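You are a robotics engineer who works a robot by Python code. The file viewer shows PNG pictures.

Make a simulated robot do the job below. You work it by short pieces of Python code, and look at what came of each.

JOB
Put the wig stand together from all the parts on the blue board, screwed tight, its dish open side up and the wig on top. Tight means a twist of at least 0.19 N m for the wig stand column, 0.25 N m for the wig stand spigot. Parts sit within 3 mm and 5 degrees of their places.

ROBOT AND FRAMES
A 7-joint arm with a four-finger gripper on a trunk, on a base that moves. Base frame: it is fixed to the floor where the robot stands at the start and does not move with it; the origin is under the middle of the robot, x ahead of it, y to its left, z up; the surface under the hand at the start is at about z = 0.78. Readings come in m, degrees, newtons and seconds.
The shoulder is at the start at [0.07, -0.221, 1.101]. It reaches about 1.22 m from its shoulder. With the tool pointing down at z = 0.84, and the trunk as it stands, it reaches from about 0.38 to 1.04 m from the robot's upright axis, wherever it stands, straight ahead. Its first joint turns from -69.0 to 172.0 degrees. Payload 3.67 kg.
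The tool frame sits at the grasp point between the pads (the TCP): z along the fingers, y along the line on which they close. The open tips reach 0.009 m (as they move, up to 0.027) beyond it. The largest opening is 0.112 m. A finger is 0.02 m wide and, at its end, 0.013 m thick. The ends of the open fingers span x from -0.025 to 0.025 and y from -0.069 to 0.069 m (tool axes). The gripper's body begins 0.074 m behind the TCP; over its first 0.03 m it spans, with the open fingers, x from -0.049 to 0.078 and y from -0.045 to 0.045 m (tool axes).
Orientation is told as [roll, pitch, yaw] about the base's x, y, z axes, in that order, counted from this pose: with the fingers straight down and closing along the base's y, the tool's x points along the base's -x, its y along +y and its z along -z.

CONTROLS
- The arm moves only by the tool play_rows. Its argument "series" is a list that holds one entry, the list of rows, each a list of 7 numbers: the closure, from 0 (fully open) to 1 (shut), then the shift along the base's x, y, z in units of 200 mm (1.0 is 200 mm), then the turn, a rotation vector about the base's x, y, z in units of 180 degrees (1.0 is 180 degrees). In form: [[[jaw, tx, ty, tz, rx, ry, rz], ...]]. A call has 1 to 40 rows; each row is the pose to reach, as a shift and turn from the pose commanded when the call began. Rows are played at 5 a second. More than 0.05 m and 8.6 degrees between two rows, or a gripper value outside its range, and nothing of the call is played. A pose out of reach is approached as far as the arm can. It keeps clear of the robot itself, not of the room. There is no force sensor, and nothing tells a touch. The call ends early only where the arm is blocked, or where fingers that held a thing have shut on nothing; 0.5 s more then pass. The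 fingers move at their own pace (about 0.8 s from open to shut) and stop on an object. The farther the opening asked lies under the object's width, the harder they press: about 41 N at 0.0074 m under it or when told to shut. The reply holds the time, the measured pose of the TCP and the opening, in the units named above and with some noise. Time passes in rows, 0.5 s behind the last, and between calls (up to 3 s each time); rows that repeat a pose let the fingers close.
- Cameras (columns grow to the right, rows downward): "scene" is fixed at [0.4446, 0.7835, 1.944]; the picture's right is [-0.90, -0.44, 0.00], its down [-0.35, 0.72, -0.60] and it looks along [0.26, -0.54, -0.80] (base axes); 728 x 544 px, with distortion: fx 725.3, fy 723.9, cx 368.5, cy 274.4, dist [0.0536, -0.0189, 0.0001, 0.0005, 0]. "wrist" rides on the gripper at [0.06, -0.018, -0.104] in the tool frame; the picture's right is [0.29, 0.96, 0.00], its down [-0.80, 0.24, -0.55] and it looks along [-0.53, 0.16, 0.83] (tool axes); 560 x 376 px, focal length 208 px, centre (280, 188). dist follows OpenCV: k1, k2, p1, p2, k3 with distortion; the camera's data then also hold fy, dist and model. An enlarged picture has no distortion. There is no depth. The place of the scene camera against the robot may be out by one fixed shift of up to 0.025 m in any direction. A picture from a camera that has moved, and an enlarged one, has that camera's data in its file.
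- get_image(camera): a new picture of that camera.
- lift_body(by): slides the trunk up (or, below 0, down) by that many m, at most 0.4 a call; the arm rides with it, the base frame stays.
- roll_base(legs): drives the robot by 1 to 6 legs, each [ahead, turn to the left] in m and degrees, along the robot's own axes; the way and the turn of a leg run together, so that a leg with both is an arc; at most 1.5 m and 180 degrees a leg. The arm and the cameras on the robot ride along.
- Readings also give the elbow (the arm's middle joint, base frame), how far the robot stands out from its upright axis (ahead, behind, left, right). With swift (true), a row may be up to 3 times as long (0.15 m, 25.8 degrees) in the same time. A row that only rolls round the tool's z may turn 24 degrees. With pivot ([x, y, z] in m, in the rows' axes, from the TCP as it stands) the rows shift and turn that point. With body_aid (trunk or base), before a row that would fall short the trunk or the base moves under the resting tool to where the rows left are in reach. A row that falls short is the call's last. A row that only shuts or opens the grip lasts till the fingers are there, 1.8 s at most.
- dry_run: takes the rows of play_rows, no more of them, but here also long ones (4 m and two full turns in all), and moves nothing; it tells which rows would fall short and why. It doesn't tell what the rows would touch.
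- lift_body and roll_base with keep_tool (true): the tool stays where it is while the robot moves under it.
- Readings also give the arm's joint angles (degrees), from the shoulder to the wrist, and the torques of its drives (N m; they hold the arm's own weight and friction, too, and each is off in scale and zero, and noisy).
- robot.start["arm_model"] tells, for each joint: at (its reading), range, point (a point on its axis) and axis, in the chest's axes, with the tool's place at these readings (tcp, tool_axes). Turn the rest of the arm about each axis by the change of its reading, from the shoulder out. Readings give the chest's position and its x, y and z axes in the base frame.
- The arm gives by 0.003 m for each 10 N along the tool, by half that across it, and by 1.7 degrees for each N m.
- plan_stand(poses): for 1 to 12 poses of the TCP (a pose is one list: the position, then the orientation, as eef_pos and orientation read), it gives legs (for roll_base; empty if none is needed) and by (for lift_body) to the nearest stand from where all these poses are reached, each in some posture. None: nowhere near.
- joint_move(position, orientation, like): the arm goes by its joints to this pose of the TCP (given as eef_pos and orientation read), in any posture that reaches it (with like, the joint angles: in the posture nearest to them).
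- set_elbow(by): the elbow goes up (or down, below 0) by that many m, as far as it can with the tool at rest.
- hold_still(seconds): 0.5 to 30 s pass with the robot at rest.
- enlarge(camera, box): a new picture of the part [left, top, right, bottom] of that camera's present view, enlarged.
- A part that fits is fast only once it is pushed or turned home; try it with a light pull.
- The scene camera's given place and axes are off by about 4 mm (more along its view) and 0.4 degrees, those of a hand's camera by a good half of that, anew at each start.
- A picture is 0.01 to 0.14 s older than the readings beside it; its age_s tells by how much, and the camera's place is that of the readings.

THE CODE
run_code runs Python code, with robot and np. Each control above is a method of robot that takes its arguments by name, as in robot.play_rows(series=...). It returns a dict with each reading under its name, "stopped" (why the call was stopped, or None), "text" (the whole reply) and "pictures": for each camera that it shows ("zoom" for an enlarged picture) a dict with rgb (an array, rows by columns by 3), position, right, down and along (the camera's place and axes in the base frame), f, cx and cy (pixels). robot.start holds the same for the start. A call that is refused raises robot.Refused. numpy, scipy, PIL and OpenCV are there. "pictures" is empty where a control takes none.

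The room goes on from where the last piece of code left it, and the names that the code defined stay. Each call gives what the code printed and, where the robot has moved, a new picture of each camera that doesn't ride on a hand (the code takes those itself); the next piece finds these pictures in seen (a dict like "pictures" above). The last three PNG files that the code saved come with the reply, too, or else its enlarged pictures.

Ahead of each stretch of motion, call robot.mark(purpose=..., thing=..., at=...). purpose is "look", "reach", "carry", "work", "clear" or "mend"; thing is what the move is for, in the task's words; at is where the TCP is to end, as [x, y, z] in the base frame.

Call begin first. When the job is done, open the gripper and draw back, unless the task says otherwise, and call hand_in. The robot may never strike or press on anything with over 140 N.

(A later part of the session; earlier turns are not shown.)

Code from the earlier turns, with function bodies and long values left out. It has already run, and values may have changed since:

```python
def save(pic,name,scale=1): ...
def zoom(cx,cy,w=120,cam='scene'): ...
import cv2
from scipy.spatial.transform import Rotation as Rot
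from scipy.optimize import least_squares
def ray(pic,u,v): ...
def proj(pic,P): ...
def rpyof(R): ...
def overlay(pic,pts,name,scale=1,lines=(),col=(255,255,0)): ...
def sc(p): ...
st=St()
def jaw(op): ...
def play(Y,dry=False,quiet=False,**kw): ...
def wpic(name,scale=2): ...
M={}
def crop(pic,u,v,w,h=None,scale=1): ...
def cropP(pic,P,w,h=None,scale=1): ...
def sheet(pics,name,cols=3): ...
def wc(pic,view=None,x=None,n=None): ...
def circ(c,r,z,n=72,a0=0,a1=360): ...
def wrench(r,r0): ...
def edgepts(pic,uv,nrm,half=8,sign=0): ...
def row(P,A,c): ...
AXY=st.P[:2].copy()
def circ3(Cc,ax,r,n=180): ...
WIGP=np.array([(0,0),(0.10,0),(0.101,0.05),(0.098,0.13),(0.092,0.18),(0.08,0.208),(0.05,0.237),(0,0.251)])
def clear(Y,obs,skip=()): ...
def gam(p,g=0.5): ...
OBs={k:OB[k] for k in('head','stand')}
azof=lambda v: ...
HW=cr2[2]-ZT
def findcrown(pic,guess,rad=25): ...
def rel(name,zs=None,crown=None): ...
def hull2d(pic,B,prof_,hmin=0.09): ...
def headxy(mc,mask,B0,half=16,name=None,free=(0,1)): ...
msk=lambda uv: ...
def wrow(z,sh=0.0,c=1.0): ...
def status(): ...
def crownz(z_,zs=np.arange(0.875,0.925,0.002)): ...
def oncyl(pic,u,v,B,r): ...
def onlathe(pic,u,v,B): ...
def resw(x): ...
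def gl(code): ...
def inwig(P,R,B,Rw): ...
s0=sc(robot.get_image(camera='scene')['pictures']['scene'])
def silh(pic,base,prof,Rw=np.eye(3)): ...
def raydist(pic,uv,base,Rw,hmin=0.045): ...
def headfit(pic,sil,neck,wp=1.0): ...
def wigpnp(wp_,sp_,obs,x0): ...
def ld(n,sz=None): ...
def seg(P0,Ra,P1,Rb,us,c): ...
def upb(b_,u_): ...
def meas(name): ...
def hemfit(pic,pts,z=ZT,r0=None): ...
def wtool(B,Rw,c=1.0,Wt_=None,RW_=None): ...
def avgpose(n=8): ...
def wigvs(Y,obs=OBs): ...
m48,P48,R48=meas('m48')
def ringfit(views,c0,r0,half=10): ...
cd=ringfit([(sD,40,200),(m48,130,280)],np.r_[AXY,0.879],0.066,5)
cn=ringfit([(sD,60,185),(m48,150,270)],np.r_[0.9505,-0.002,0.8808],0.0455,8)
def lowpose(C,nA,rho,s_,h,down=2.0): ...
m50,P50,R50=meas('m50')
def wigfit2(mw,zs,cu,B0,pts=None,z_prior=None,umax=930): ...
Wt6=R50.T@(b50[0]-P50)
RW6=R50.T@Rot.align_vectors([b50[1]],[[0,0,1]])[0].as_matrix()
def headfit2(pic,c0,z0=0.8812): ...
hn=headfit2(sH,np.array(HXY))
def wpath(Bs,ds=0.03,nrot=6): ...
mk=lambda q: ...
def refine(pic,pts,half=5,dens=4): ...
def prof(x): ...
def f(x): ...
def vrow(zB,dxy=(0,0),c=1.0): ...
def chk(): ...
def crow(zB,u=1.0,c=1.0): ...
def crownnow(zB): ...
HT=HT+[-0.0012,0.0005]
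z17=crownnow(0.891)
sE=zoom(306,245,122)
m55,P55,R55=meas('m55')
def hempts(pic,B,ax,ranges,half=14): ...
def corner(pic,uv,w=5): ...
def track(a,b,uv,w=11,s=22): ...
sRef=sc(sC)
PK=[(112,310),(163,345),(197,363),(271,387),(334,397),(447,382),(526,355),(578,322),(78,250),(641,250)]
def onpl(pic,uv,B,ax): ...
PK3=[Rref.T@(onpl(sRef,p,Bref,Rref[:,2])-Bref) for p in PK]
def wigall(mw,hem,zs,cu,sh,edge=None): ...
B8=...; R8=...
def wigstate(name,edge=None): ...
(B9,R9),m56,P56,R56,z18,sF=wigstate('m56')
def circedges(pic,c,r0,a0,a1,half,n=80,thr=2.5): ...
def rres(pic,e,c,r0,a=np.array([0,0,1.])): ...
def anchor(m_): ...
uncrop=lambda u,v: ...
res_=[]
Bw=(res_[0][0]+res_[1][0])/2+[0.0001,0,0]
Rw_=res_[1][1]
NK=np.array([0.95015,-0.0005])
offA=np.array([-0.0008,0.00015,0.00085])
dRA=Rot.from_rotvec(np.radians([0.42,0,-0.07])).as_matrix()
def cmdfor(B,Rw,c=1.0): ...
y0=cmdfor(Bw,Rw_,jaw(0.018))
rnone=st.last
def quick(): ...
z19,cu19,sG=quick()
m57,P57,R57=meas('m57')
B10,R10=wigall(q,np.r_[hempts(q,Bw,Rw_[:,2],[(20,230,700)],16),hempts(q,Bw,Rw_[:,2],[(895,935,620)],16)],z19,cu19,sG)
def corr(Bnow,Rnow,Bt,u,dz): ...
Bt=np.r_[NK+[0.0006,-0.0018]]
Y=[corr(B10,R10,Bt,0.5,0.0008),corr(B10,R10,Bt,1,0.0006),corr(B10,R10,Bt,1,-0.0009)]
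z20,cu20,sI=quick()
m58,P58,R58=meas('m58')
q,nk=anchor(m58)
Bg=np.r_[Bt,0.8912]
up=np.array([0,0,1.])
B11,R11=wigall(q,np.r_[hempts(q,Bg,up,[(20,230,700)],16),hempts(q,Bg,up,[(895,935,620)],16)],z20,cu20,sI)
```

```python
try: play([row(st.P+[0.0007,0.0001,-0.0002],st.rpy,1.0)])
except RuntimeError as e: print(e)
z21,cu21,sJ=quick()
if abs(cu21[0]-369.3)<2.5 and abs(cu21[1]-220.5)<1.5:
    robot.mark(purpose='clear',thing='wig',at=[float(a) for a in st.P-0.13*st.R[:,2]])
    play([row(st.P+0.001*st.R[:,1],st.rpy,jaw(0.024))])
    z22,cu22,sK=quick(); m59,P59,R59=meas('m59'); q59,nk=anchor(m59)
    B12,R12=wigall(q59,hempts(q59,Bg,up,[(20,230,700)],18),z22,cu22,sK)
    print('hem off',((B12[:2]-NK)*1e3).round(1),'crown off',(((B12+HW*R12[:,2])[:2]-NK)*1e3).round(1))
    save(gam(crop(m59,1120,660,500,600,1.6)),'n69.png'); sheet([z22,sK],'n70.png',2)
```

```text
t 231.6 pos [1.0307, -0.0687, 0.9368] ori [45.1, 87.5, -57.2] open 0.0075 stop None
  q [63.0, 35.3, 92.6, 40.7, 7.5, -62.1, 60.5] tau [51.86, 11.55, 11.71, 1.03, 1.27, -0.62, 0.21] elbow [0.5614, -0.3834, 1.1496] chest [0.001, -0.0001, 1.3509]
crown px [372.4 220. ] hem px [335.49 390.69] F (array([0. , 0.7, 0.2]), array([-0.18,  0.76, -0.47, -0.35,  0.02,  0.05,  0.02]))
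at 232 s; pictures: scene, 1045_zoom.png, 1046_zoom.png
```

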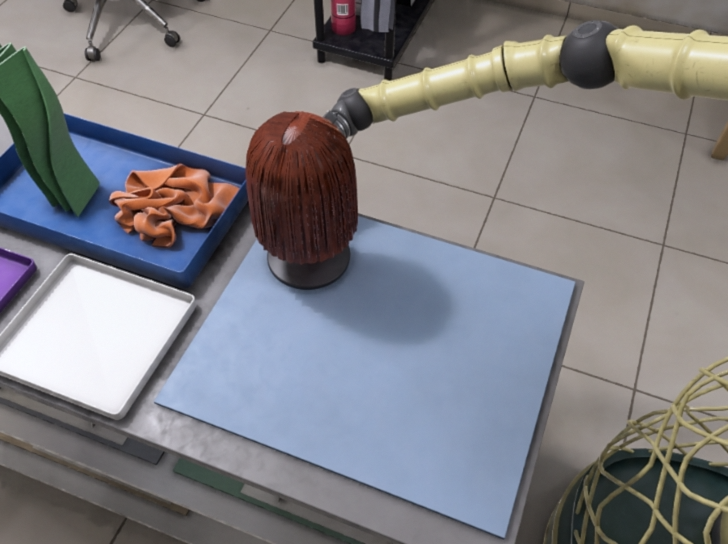

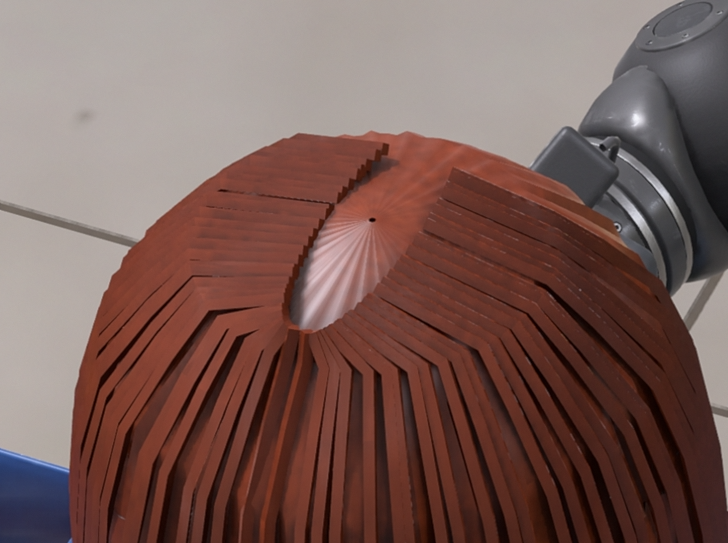

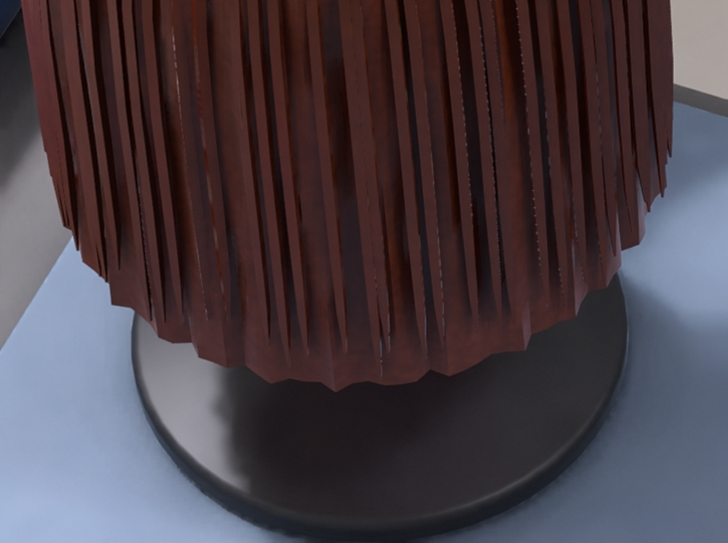

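```python
robot.mark(purpose='clear',thing='wig',at=[float(a) for a in st.P-0.13*st.R[:,2]])
play([row(st.P,st.rpy,jaw(0.024))])
z22,cu22,sK=quick(); m59,P59,R59=meas('m59'); q59,nk=anchor(m59)
B12,R12=wigall(q59,hempts(q59,Bg,up,[(20,230,700)],18),z22,cu22,sK)
print('hem off',((B12[:2]-NK)*1e3).round(1),'crown off',(((B12+HW*R12[:,2])[:2]-NK)*1e3).round(1))
save(gam(crop(m59,1120,660,500,600,1.6)),'n69.png'); sheet([z22,sK],'n70.png',2)
```

```text
t 232.2 pos [1.0315, -0.068, 0.937] ori [44.7, 87.6, -57.5] open 0.0235 stop None
  q [63.0, 35.2, 92.6, 40.5, 7.6, -62.2, 60.5] tau [52.48, 11.39, 11.93, 1.57, 1.29, -0.66, 0.22] elbow [0.5609, -0.3826, 1.1495] chest [0.001, -0.0001, 1.3509]
crown px [371.95 219.88] hem px [336.21 390.31] F (array([-0. ,  0.1, -0.1]), array([ 0.44,  0.6 , -0.25,  0.19,  0.04,  0.01,  0.03]))
mosaic m59 8.4 s [0. 0. 0.] (829.9, 1120.0, 752.0) (829.9, 1120.0, 752.0)
tool [ 1.0318 -0.0683  0.9363] [ 43.5196  87.5388 -58.7178] off [0.7 0.9 0.3] [ 0.12 -0.03 -0.09]
anchor shift [-0.11  1.66 -1.5 ] 48 neck [ 0.9505 -0.0004] 72 0.2
B [ 0.9507 -0.003   0.8914] rot [-0.08 -0.12  0.78] crown [ 0.9501 -0.0027  1.1404] rms 0.05 npk 8 [-0.1  0.3]
hem off [ 0.5 -2.5] crown off [-0.  -2.2]
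at 232 s; pictures: scene, n69.png, n70.png
```

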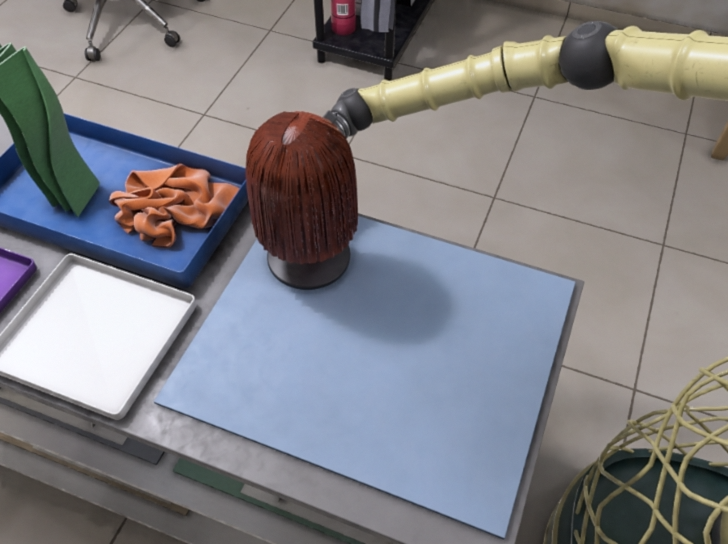

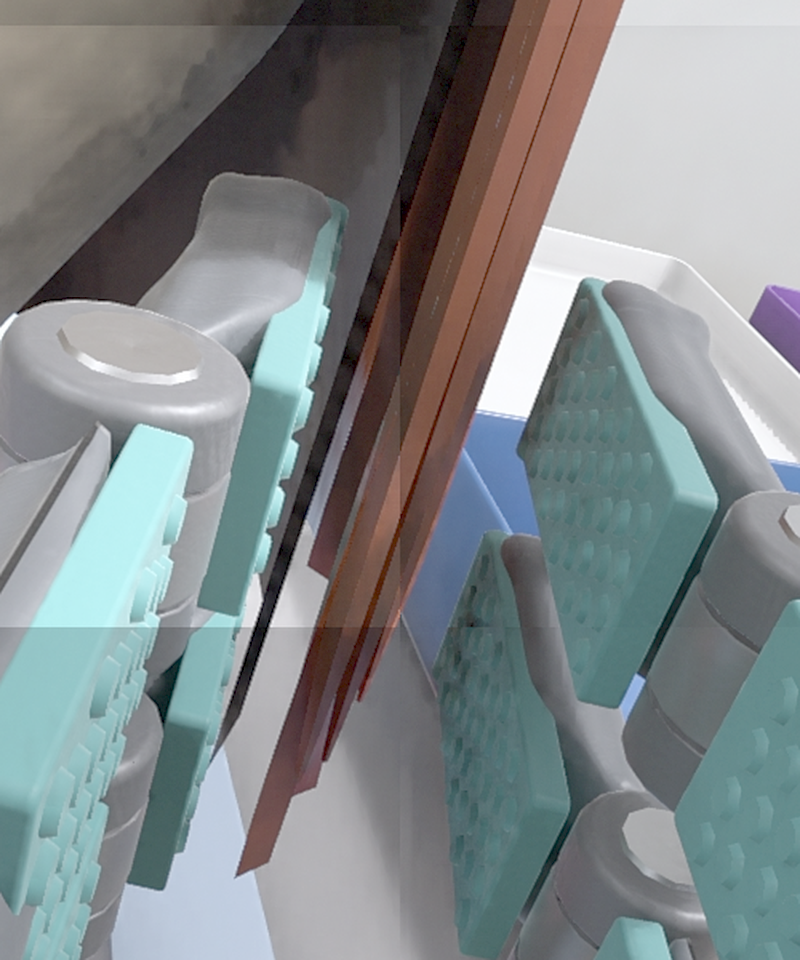

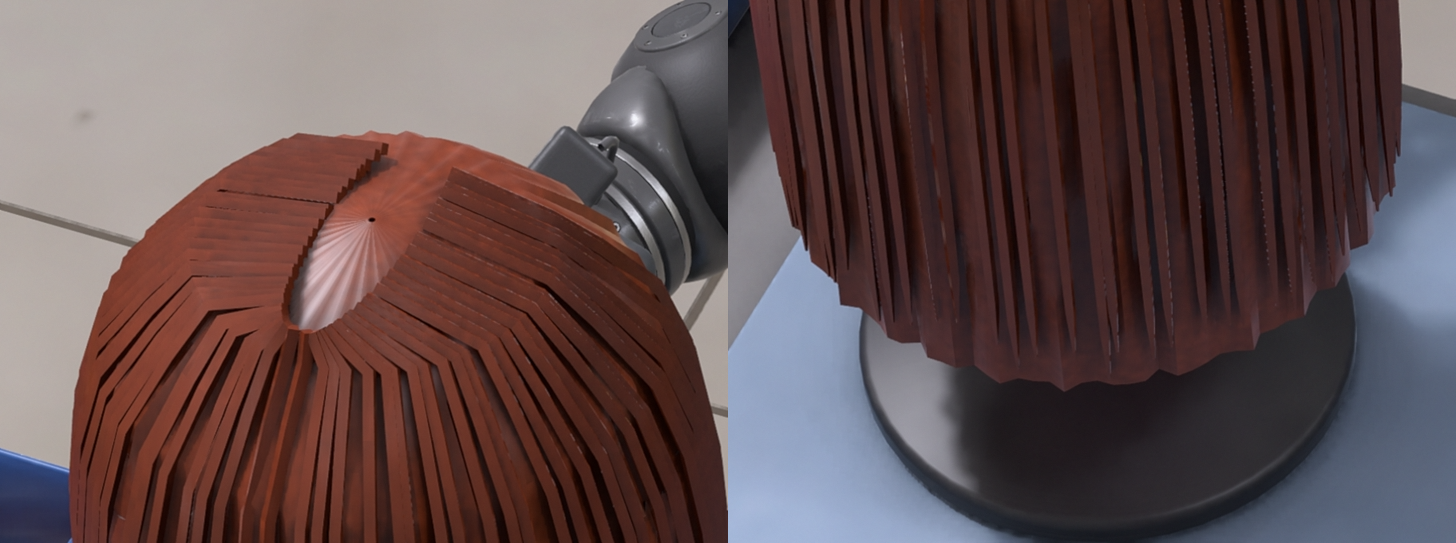

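```python
P0_=st.P.copy(); bk=-st.R[:,2]
Y=np.array([row(P0_+bk*b_*1e-3+np.array([-x_,0,u_])*1e-3,st.rpy,jaw(o_)) for b_,x_,u_,o_ in [(8,0,0,0.024),(26,0,0,0.024),(52,0,3,0.024),(82,6,12,0.035),(112,18,26,0.065),(138,30,40,0.095),(154,38,48,0.112),(160,40,50,0.112)]])
OBw=dict(OBs); OBw['wig']=(B12,WIGP); clear(Y[:3],OBs); clear(Y[3:],OBw); play(Y,dry=True)
robot.mark(purpose='clear',thing='wig',at=[float(a) for a in Y[-1,:3]])
play(Y)
z23,cu23,sL=quick(); m60,P60,R60=meas('m60')
overlay(crop(gam(m60),*proj(m60,np.r_[NK,0.93]),900,900,1.2),[],'n71.png',1,lines=[circ3(B12,R12[:,2],0.087,200),circ(cd[:2],0.066,cd[2],100,0,360)]); wpic('w60')
```

```text
{'head': (0.0076, 'dist-', 0), 'stand': (0.0323, 'dist-', 0), 'table': (0.1017, 'box', 0)}
{'head': (0.0457, 'dist-', 0), 'stand': (0.0713, 'dist-', 0), 'wig': (0.0176, 'dist-', 0), 'table': (0.1161, 'box', 0)}
8 rows; every row is in reach
t 234.2 pos [0.9572, -0.2249, 0.9916] ori [41.4, 87.6, -60.5] open 0.1117 stop None
  q [63.1, 55.1, 92.1, 60.1, 8.2, -62.6, 61.0] tau [43.42, 16.03, 15.24, 0.97, 1.12, -0.74, 0.29] elbow [0.4868, -0.5348, 1.2032] chest [0.0013, -0.0017, 1.3513]
crown px [371.95 219.88] hem px [336.22 390.29] F (array([1.9, 3.9, 0.2]), array([-8.62,  5.24,  3.06, -0.41, -0.13, -0.07,  0.1 ]))
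mosaic m60 9.9 s [0. 0. 0.] (829.9, 1120.0, 752.0) (829.9, 1120.0, 752.0)
tool [ 0.9576 -0.2254  0.9917] [ 40.8018  87.6017 -61.1378] off [0.2 0.2 0.4] [0.12 0.1  0.2 ]
at 234 s; pictures: scene, n71.png, w60.png
```

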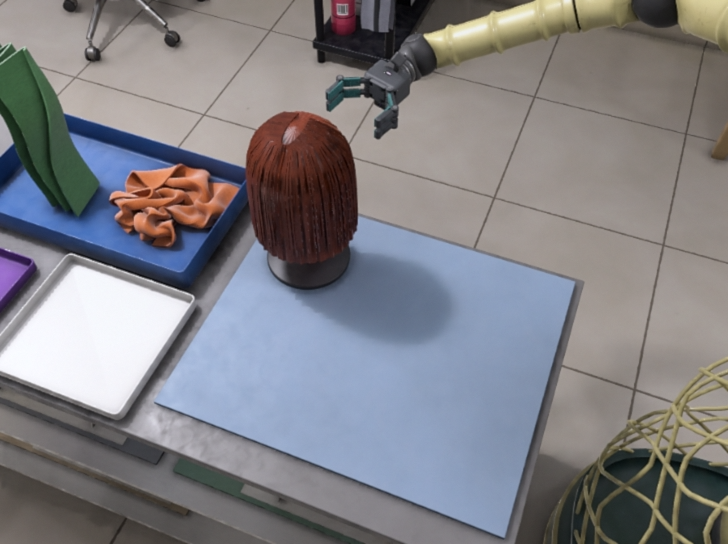

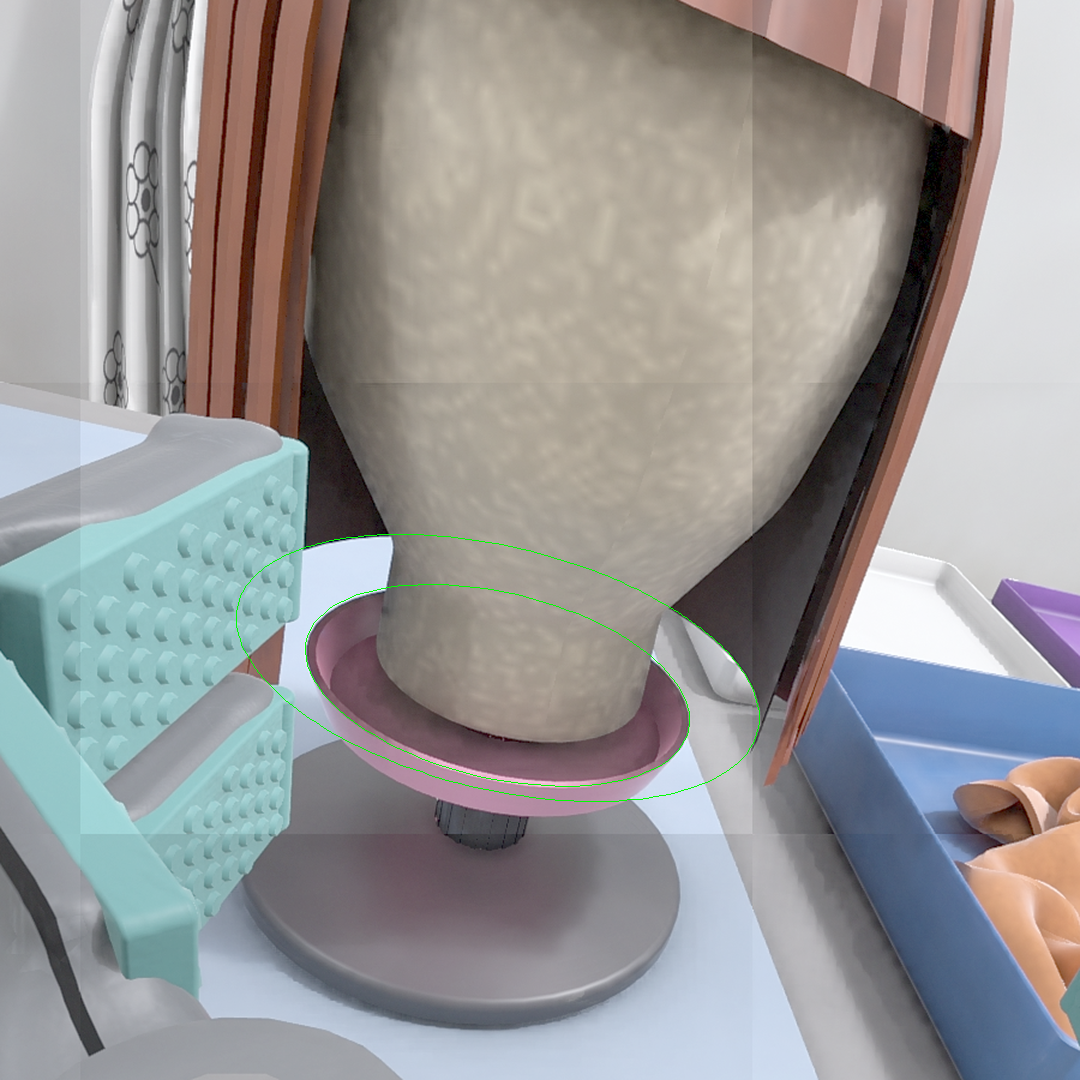

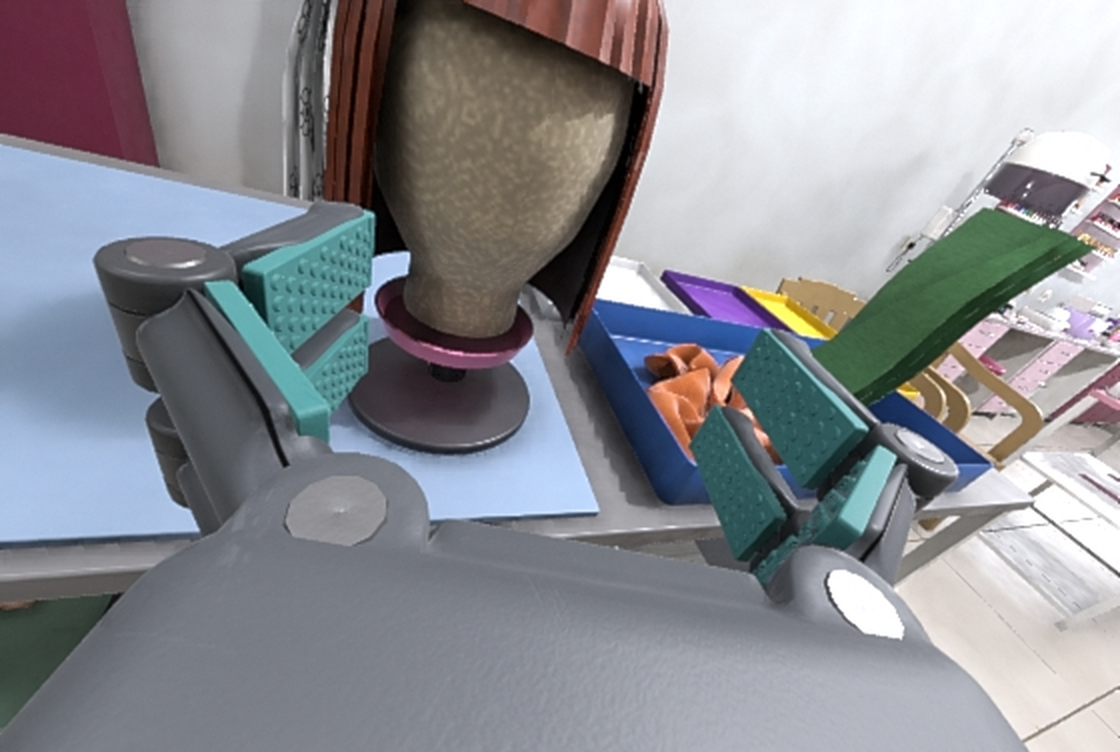

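```python
g=gam(m60); e=circedges(g,cd,0.066,140,385,5,140)
s=least_squares(lambda x:np.r_[rres(g,e,cd+x*1e-3,0.066),0.5*x],np.zeros(3),loss='cauchy',f_scale=0.4); print('anchor',s.x,len(e))
q60=dict(g); q60['position']=g['position']-s.x*1e-3
eh60=np.r_[circedges(q60,B12,0.087,-25,45,6,40,1.5),circedges(q60,B12,0.087,118,145,6,20)]; eh59=hempts(q59,B12,up,[(20,230,700)],12)
en60=circedges(q60,cn,0.0455,175,345,5)
s2=least_squares(lambda x:rres(q60,en60,cn+np.r_[x,0]*1e-3,0.0455),np.zeros(2),loss='cauchy',f_scale=0.3); print('neck',cn[:2]+s2.x*1e-3,'dish',cd)
tr=[track(sRef,sL,p) for p in PK[:8]]
def f(x):
    B=x[:3]*1e-3; Rw=Rot.from_rotvec(np.radians(x[3:6])).as_matrix(); a=Rw[:,2]
    out=list(rres(q60,eh60,B,x[6]*1e-3,a)*np.sqrt(8/len(eh60)))+list(rres(q59,eh59,B,x[6]*1e-3,a)*np.sqrt(4/len(eh59)))+list((proj(z23,B+HW*a)-cu23)/3.7*2)
    for (uv,q_),P_ in zip(tr,PK3): out+=list((proj(sL,B+Rw@P_)-uv)/3.1)
    return np.array(out)
s=least_squares(f,np.r_[B12*1e3,0,0,0.7,87],loss='soft_l1',f_scale=0.3); a=Rot.from_rotvec(np.radians(s.x[3:6])).apply([0,0,1])
print(s.x.round(2),'hem off',(s.x[:2]-NK*1e3).round(1),'crown off',(s.x[:2]+HW*1e3*a[:2]-NK*1e3).round(1))
r=robot.hold_still(seconds=5); z24,cu24,sM=quick()
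sN=robot.get_image(camera='scene')['pictures']['scene']; sheet([robot.start['pictures']['scene'],sN],'n72.png',2)
save(zoom(300,198,260),'n73.png',1.3)
```

```text
anchor [ 0.2705  1.353  -1.4626] 140
neck [ 0.9502 -0.0009] dish [ 0.9493 -0.0008  0.8796]
[950.91  -2.95 891.29  -0.01  -0.16   0.94  87.63] hem off [ 0.8 -2.5] crown off [ 0.1 -2.4]
crown px [371.95 219.87] hem px [336.22 390.3 ] F (array([1.9, 3.9, 0.2]), array([-8.62,  5.24,  3.06, -0.41, -0.13, -0.07,  0.1 ]))
at 239 s; pictures: scene, n72.png, n73.png
```

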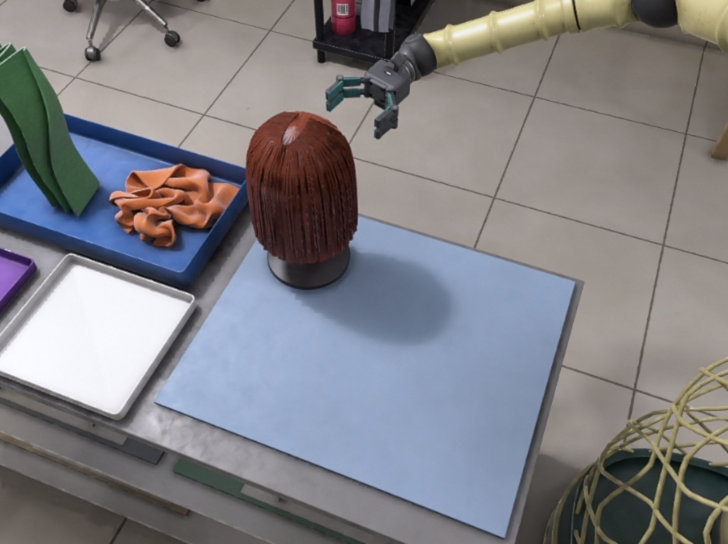

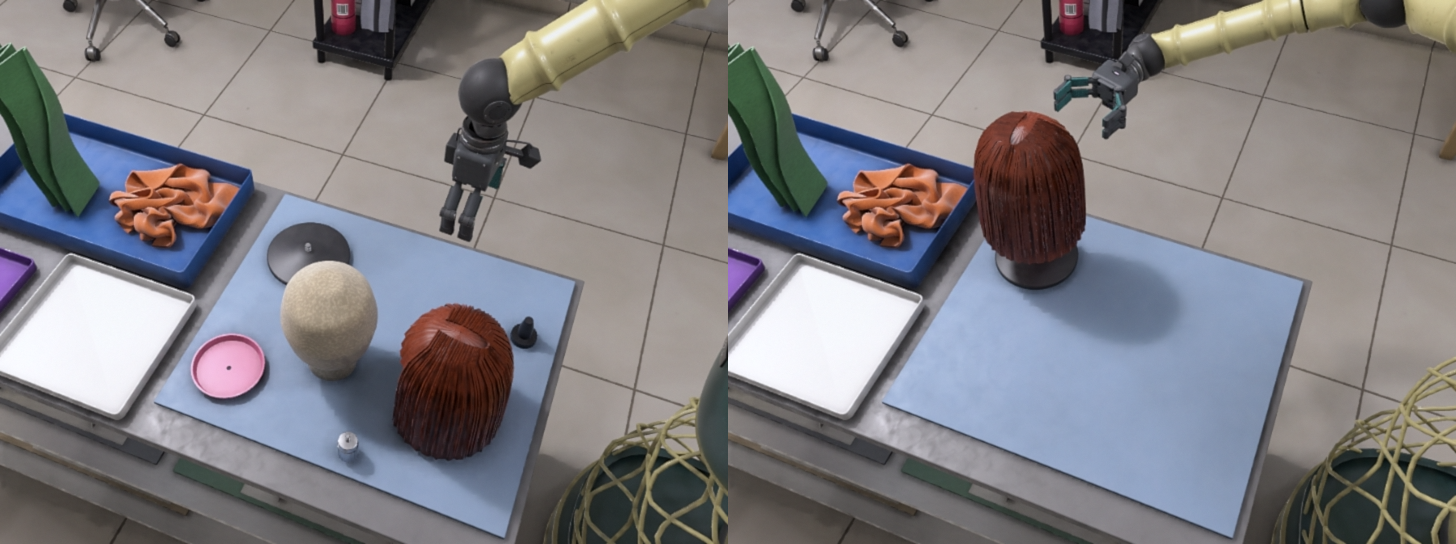

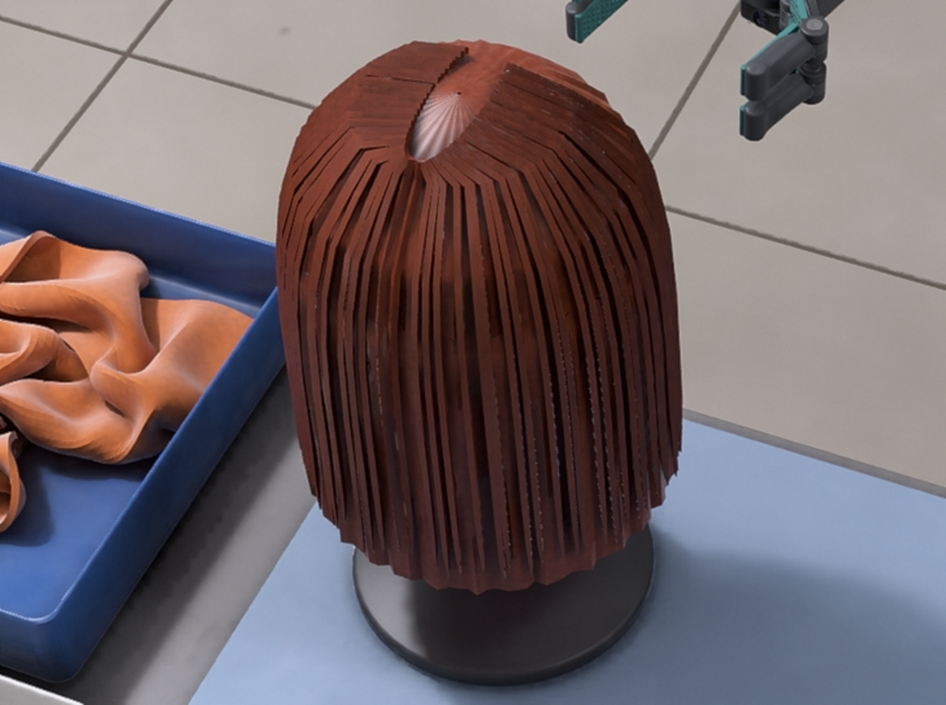

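```python
print('start left shoulder px',proj(s0,np.array([0.07,0.221,1.101])),proj(s0,np.array([0.05,0.12,1.15])),proj(s0,np.array([0.1,0.25,1.1])))
def unwrap(pic,r_,z0,z1,a0=150,a1=290,c=None,H=90):
    c=cd[:2] if c is None else c; A,Z=np.meshgrid(np.radians(np.arange(a0,a1,0.125)),np.linspace(z1,z0,H)); P_=np.c_[c[0]+r_*np.cos(A).ravel(),c[1]+r_*np.sin(A).ravel(),Z.ravel()]
    uv=proj(pic,P_).reshape(H,-1,2).astype(np.float32)-0.5; im=cv2.remap(pic['rgb'],uv[...,0],uv[...,1],cv2.INTER_CUBIC); return {'rgb':(255*(im/255.)**0.5).astype(np.uint8)}
def anch2(pic):
    a=azof((pic['position']-cd)[:2])%360; g=gam(pic); x=np.zeros(3)
    for hh in (14,5):
        e=circedges(g,cd+x*1e-3,0.066,a-115,a+115,hh,140); x=least_squares(lambda y:np.r_[[np.min(np.linalg.norm(proj(g,circ((cd+y*1e-3)[:2],0.066,cd[2]+y[2]*1e-3,3000,0,360))-p,axis=1)) for p in e[::2]],0.5*y],x,loss='cauchy',f_scale=1.0,diff_step=None,x_scale=1,jac='3-point').x
    q=dict(pic); q['position']=pic['position']-x*1e-3; print('view az',round(a),x.round(1)); return q
vs=[anch2(p) for p in (wc(M['m28']),m48,m50)]
sheet([unwrap(p,0.024,0.865,0.884) for p in vs]+[unwrap(p,0.016,0.812,0.85) for p in vs],'n74.png',1)
sheet([cropP(gam(p),np.r_[AXY,0.86],360,300,1.3) for p in vs],'n75.png',3)
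save(gam(cropP(wc(M['m22']),np.r_[AXY,0.875],420,420,2)),'n76.png')
```

```text
start left shoulder px [847.3552 483.6842] [894.5253 403.3947] [817.1072 494.1746]
view az 220 [ 0.8 -0.7 -2.2]
view az 216 [ 0.1 -0.3  0.1]
view az 219 [ 1.  -0.6 -1.5]
at 239 s; pictures: n74.png, n75.png, n76.png
```

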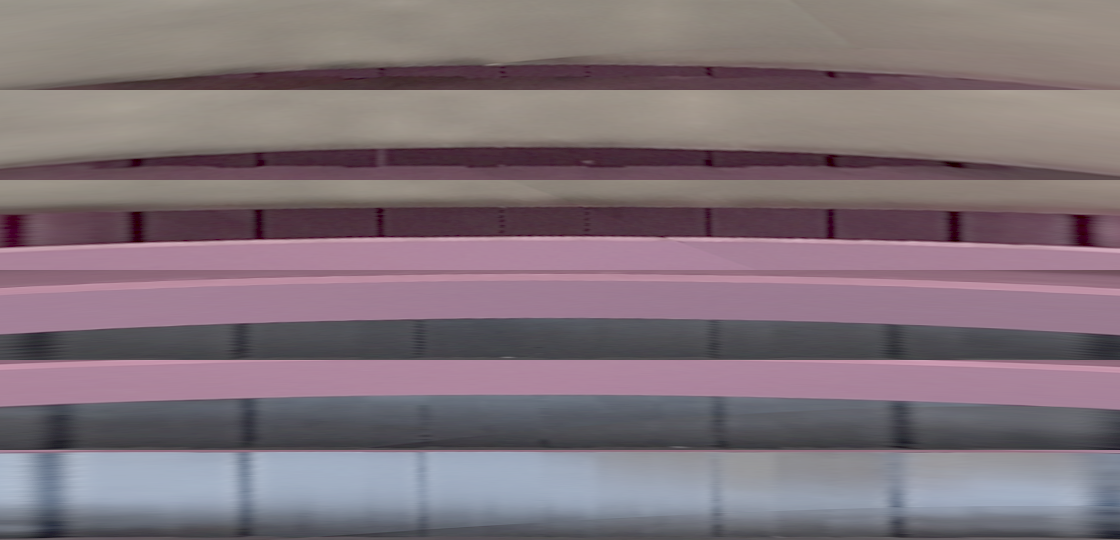

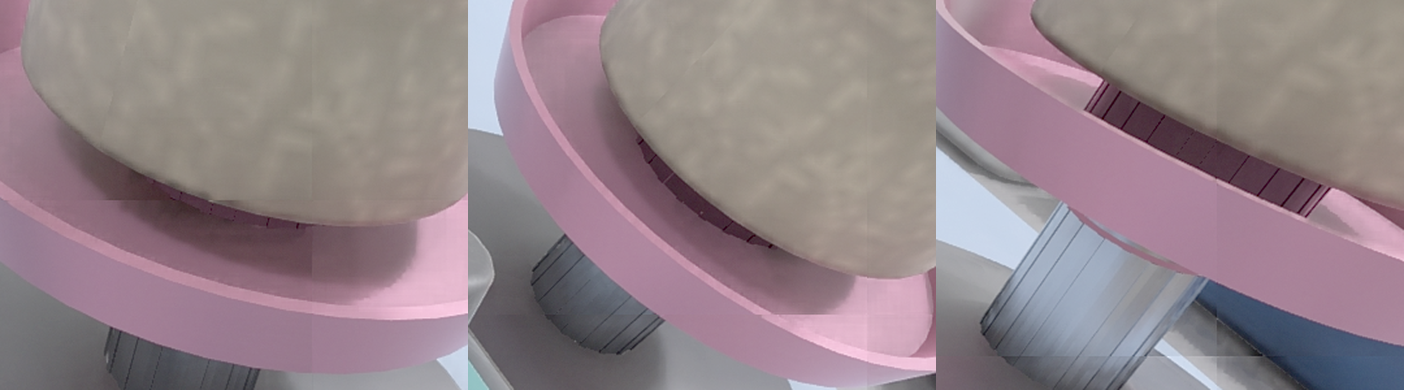

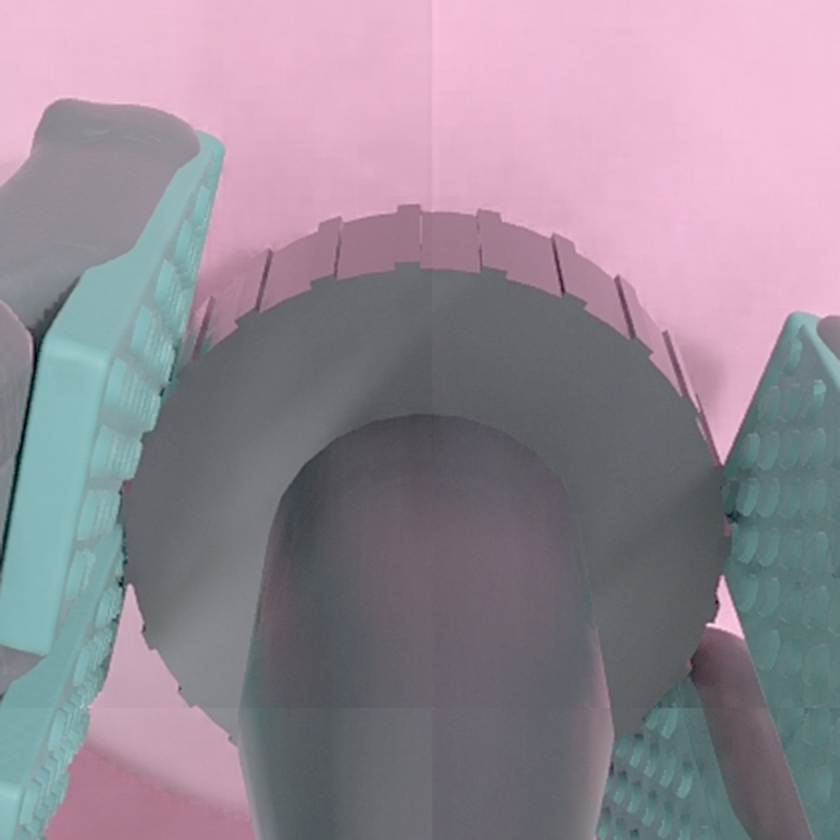

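Request:
hand_in()

```text
Handed in.
```

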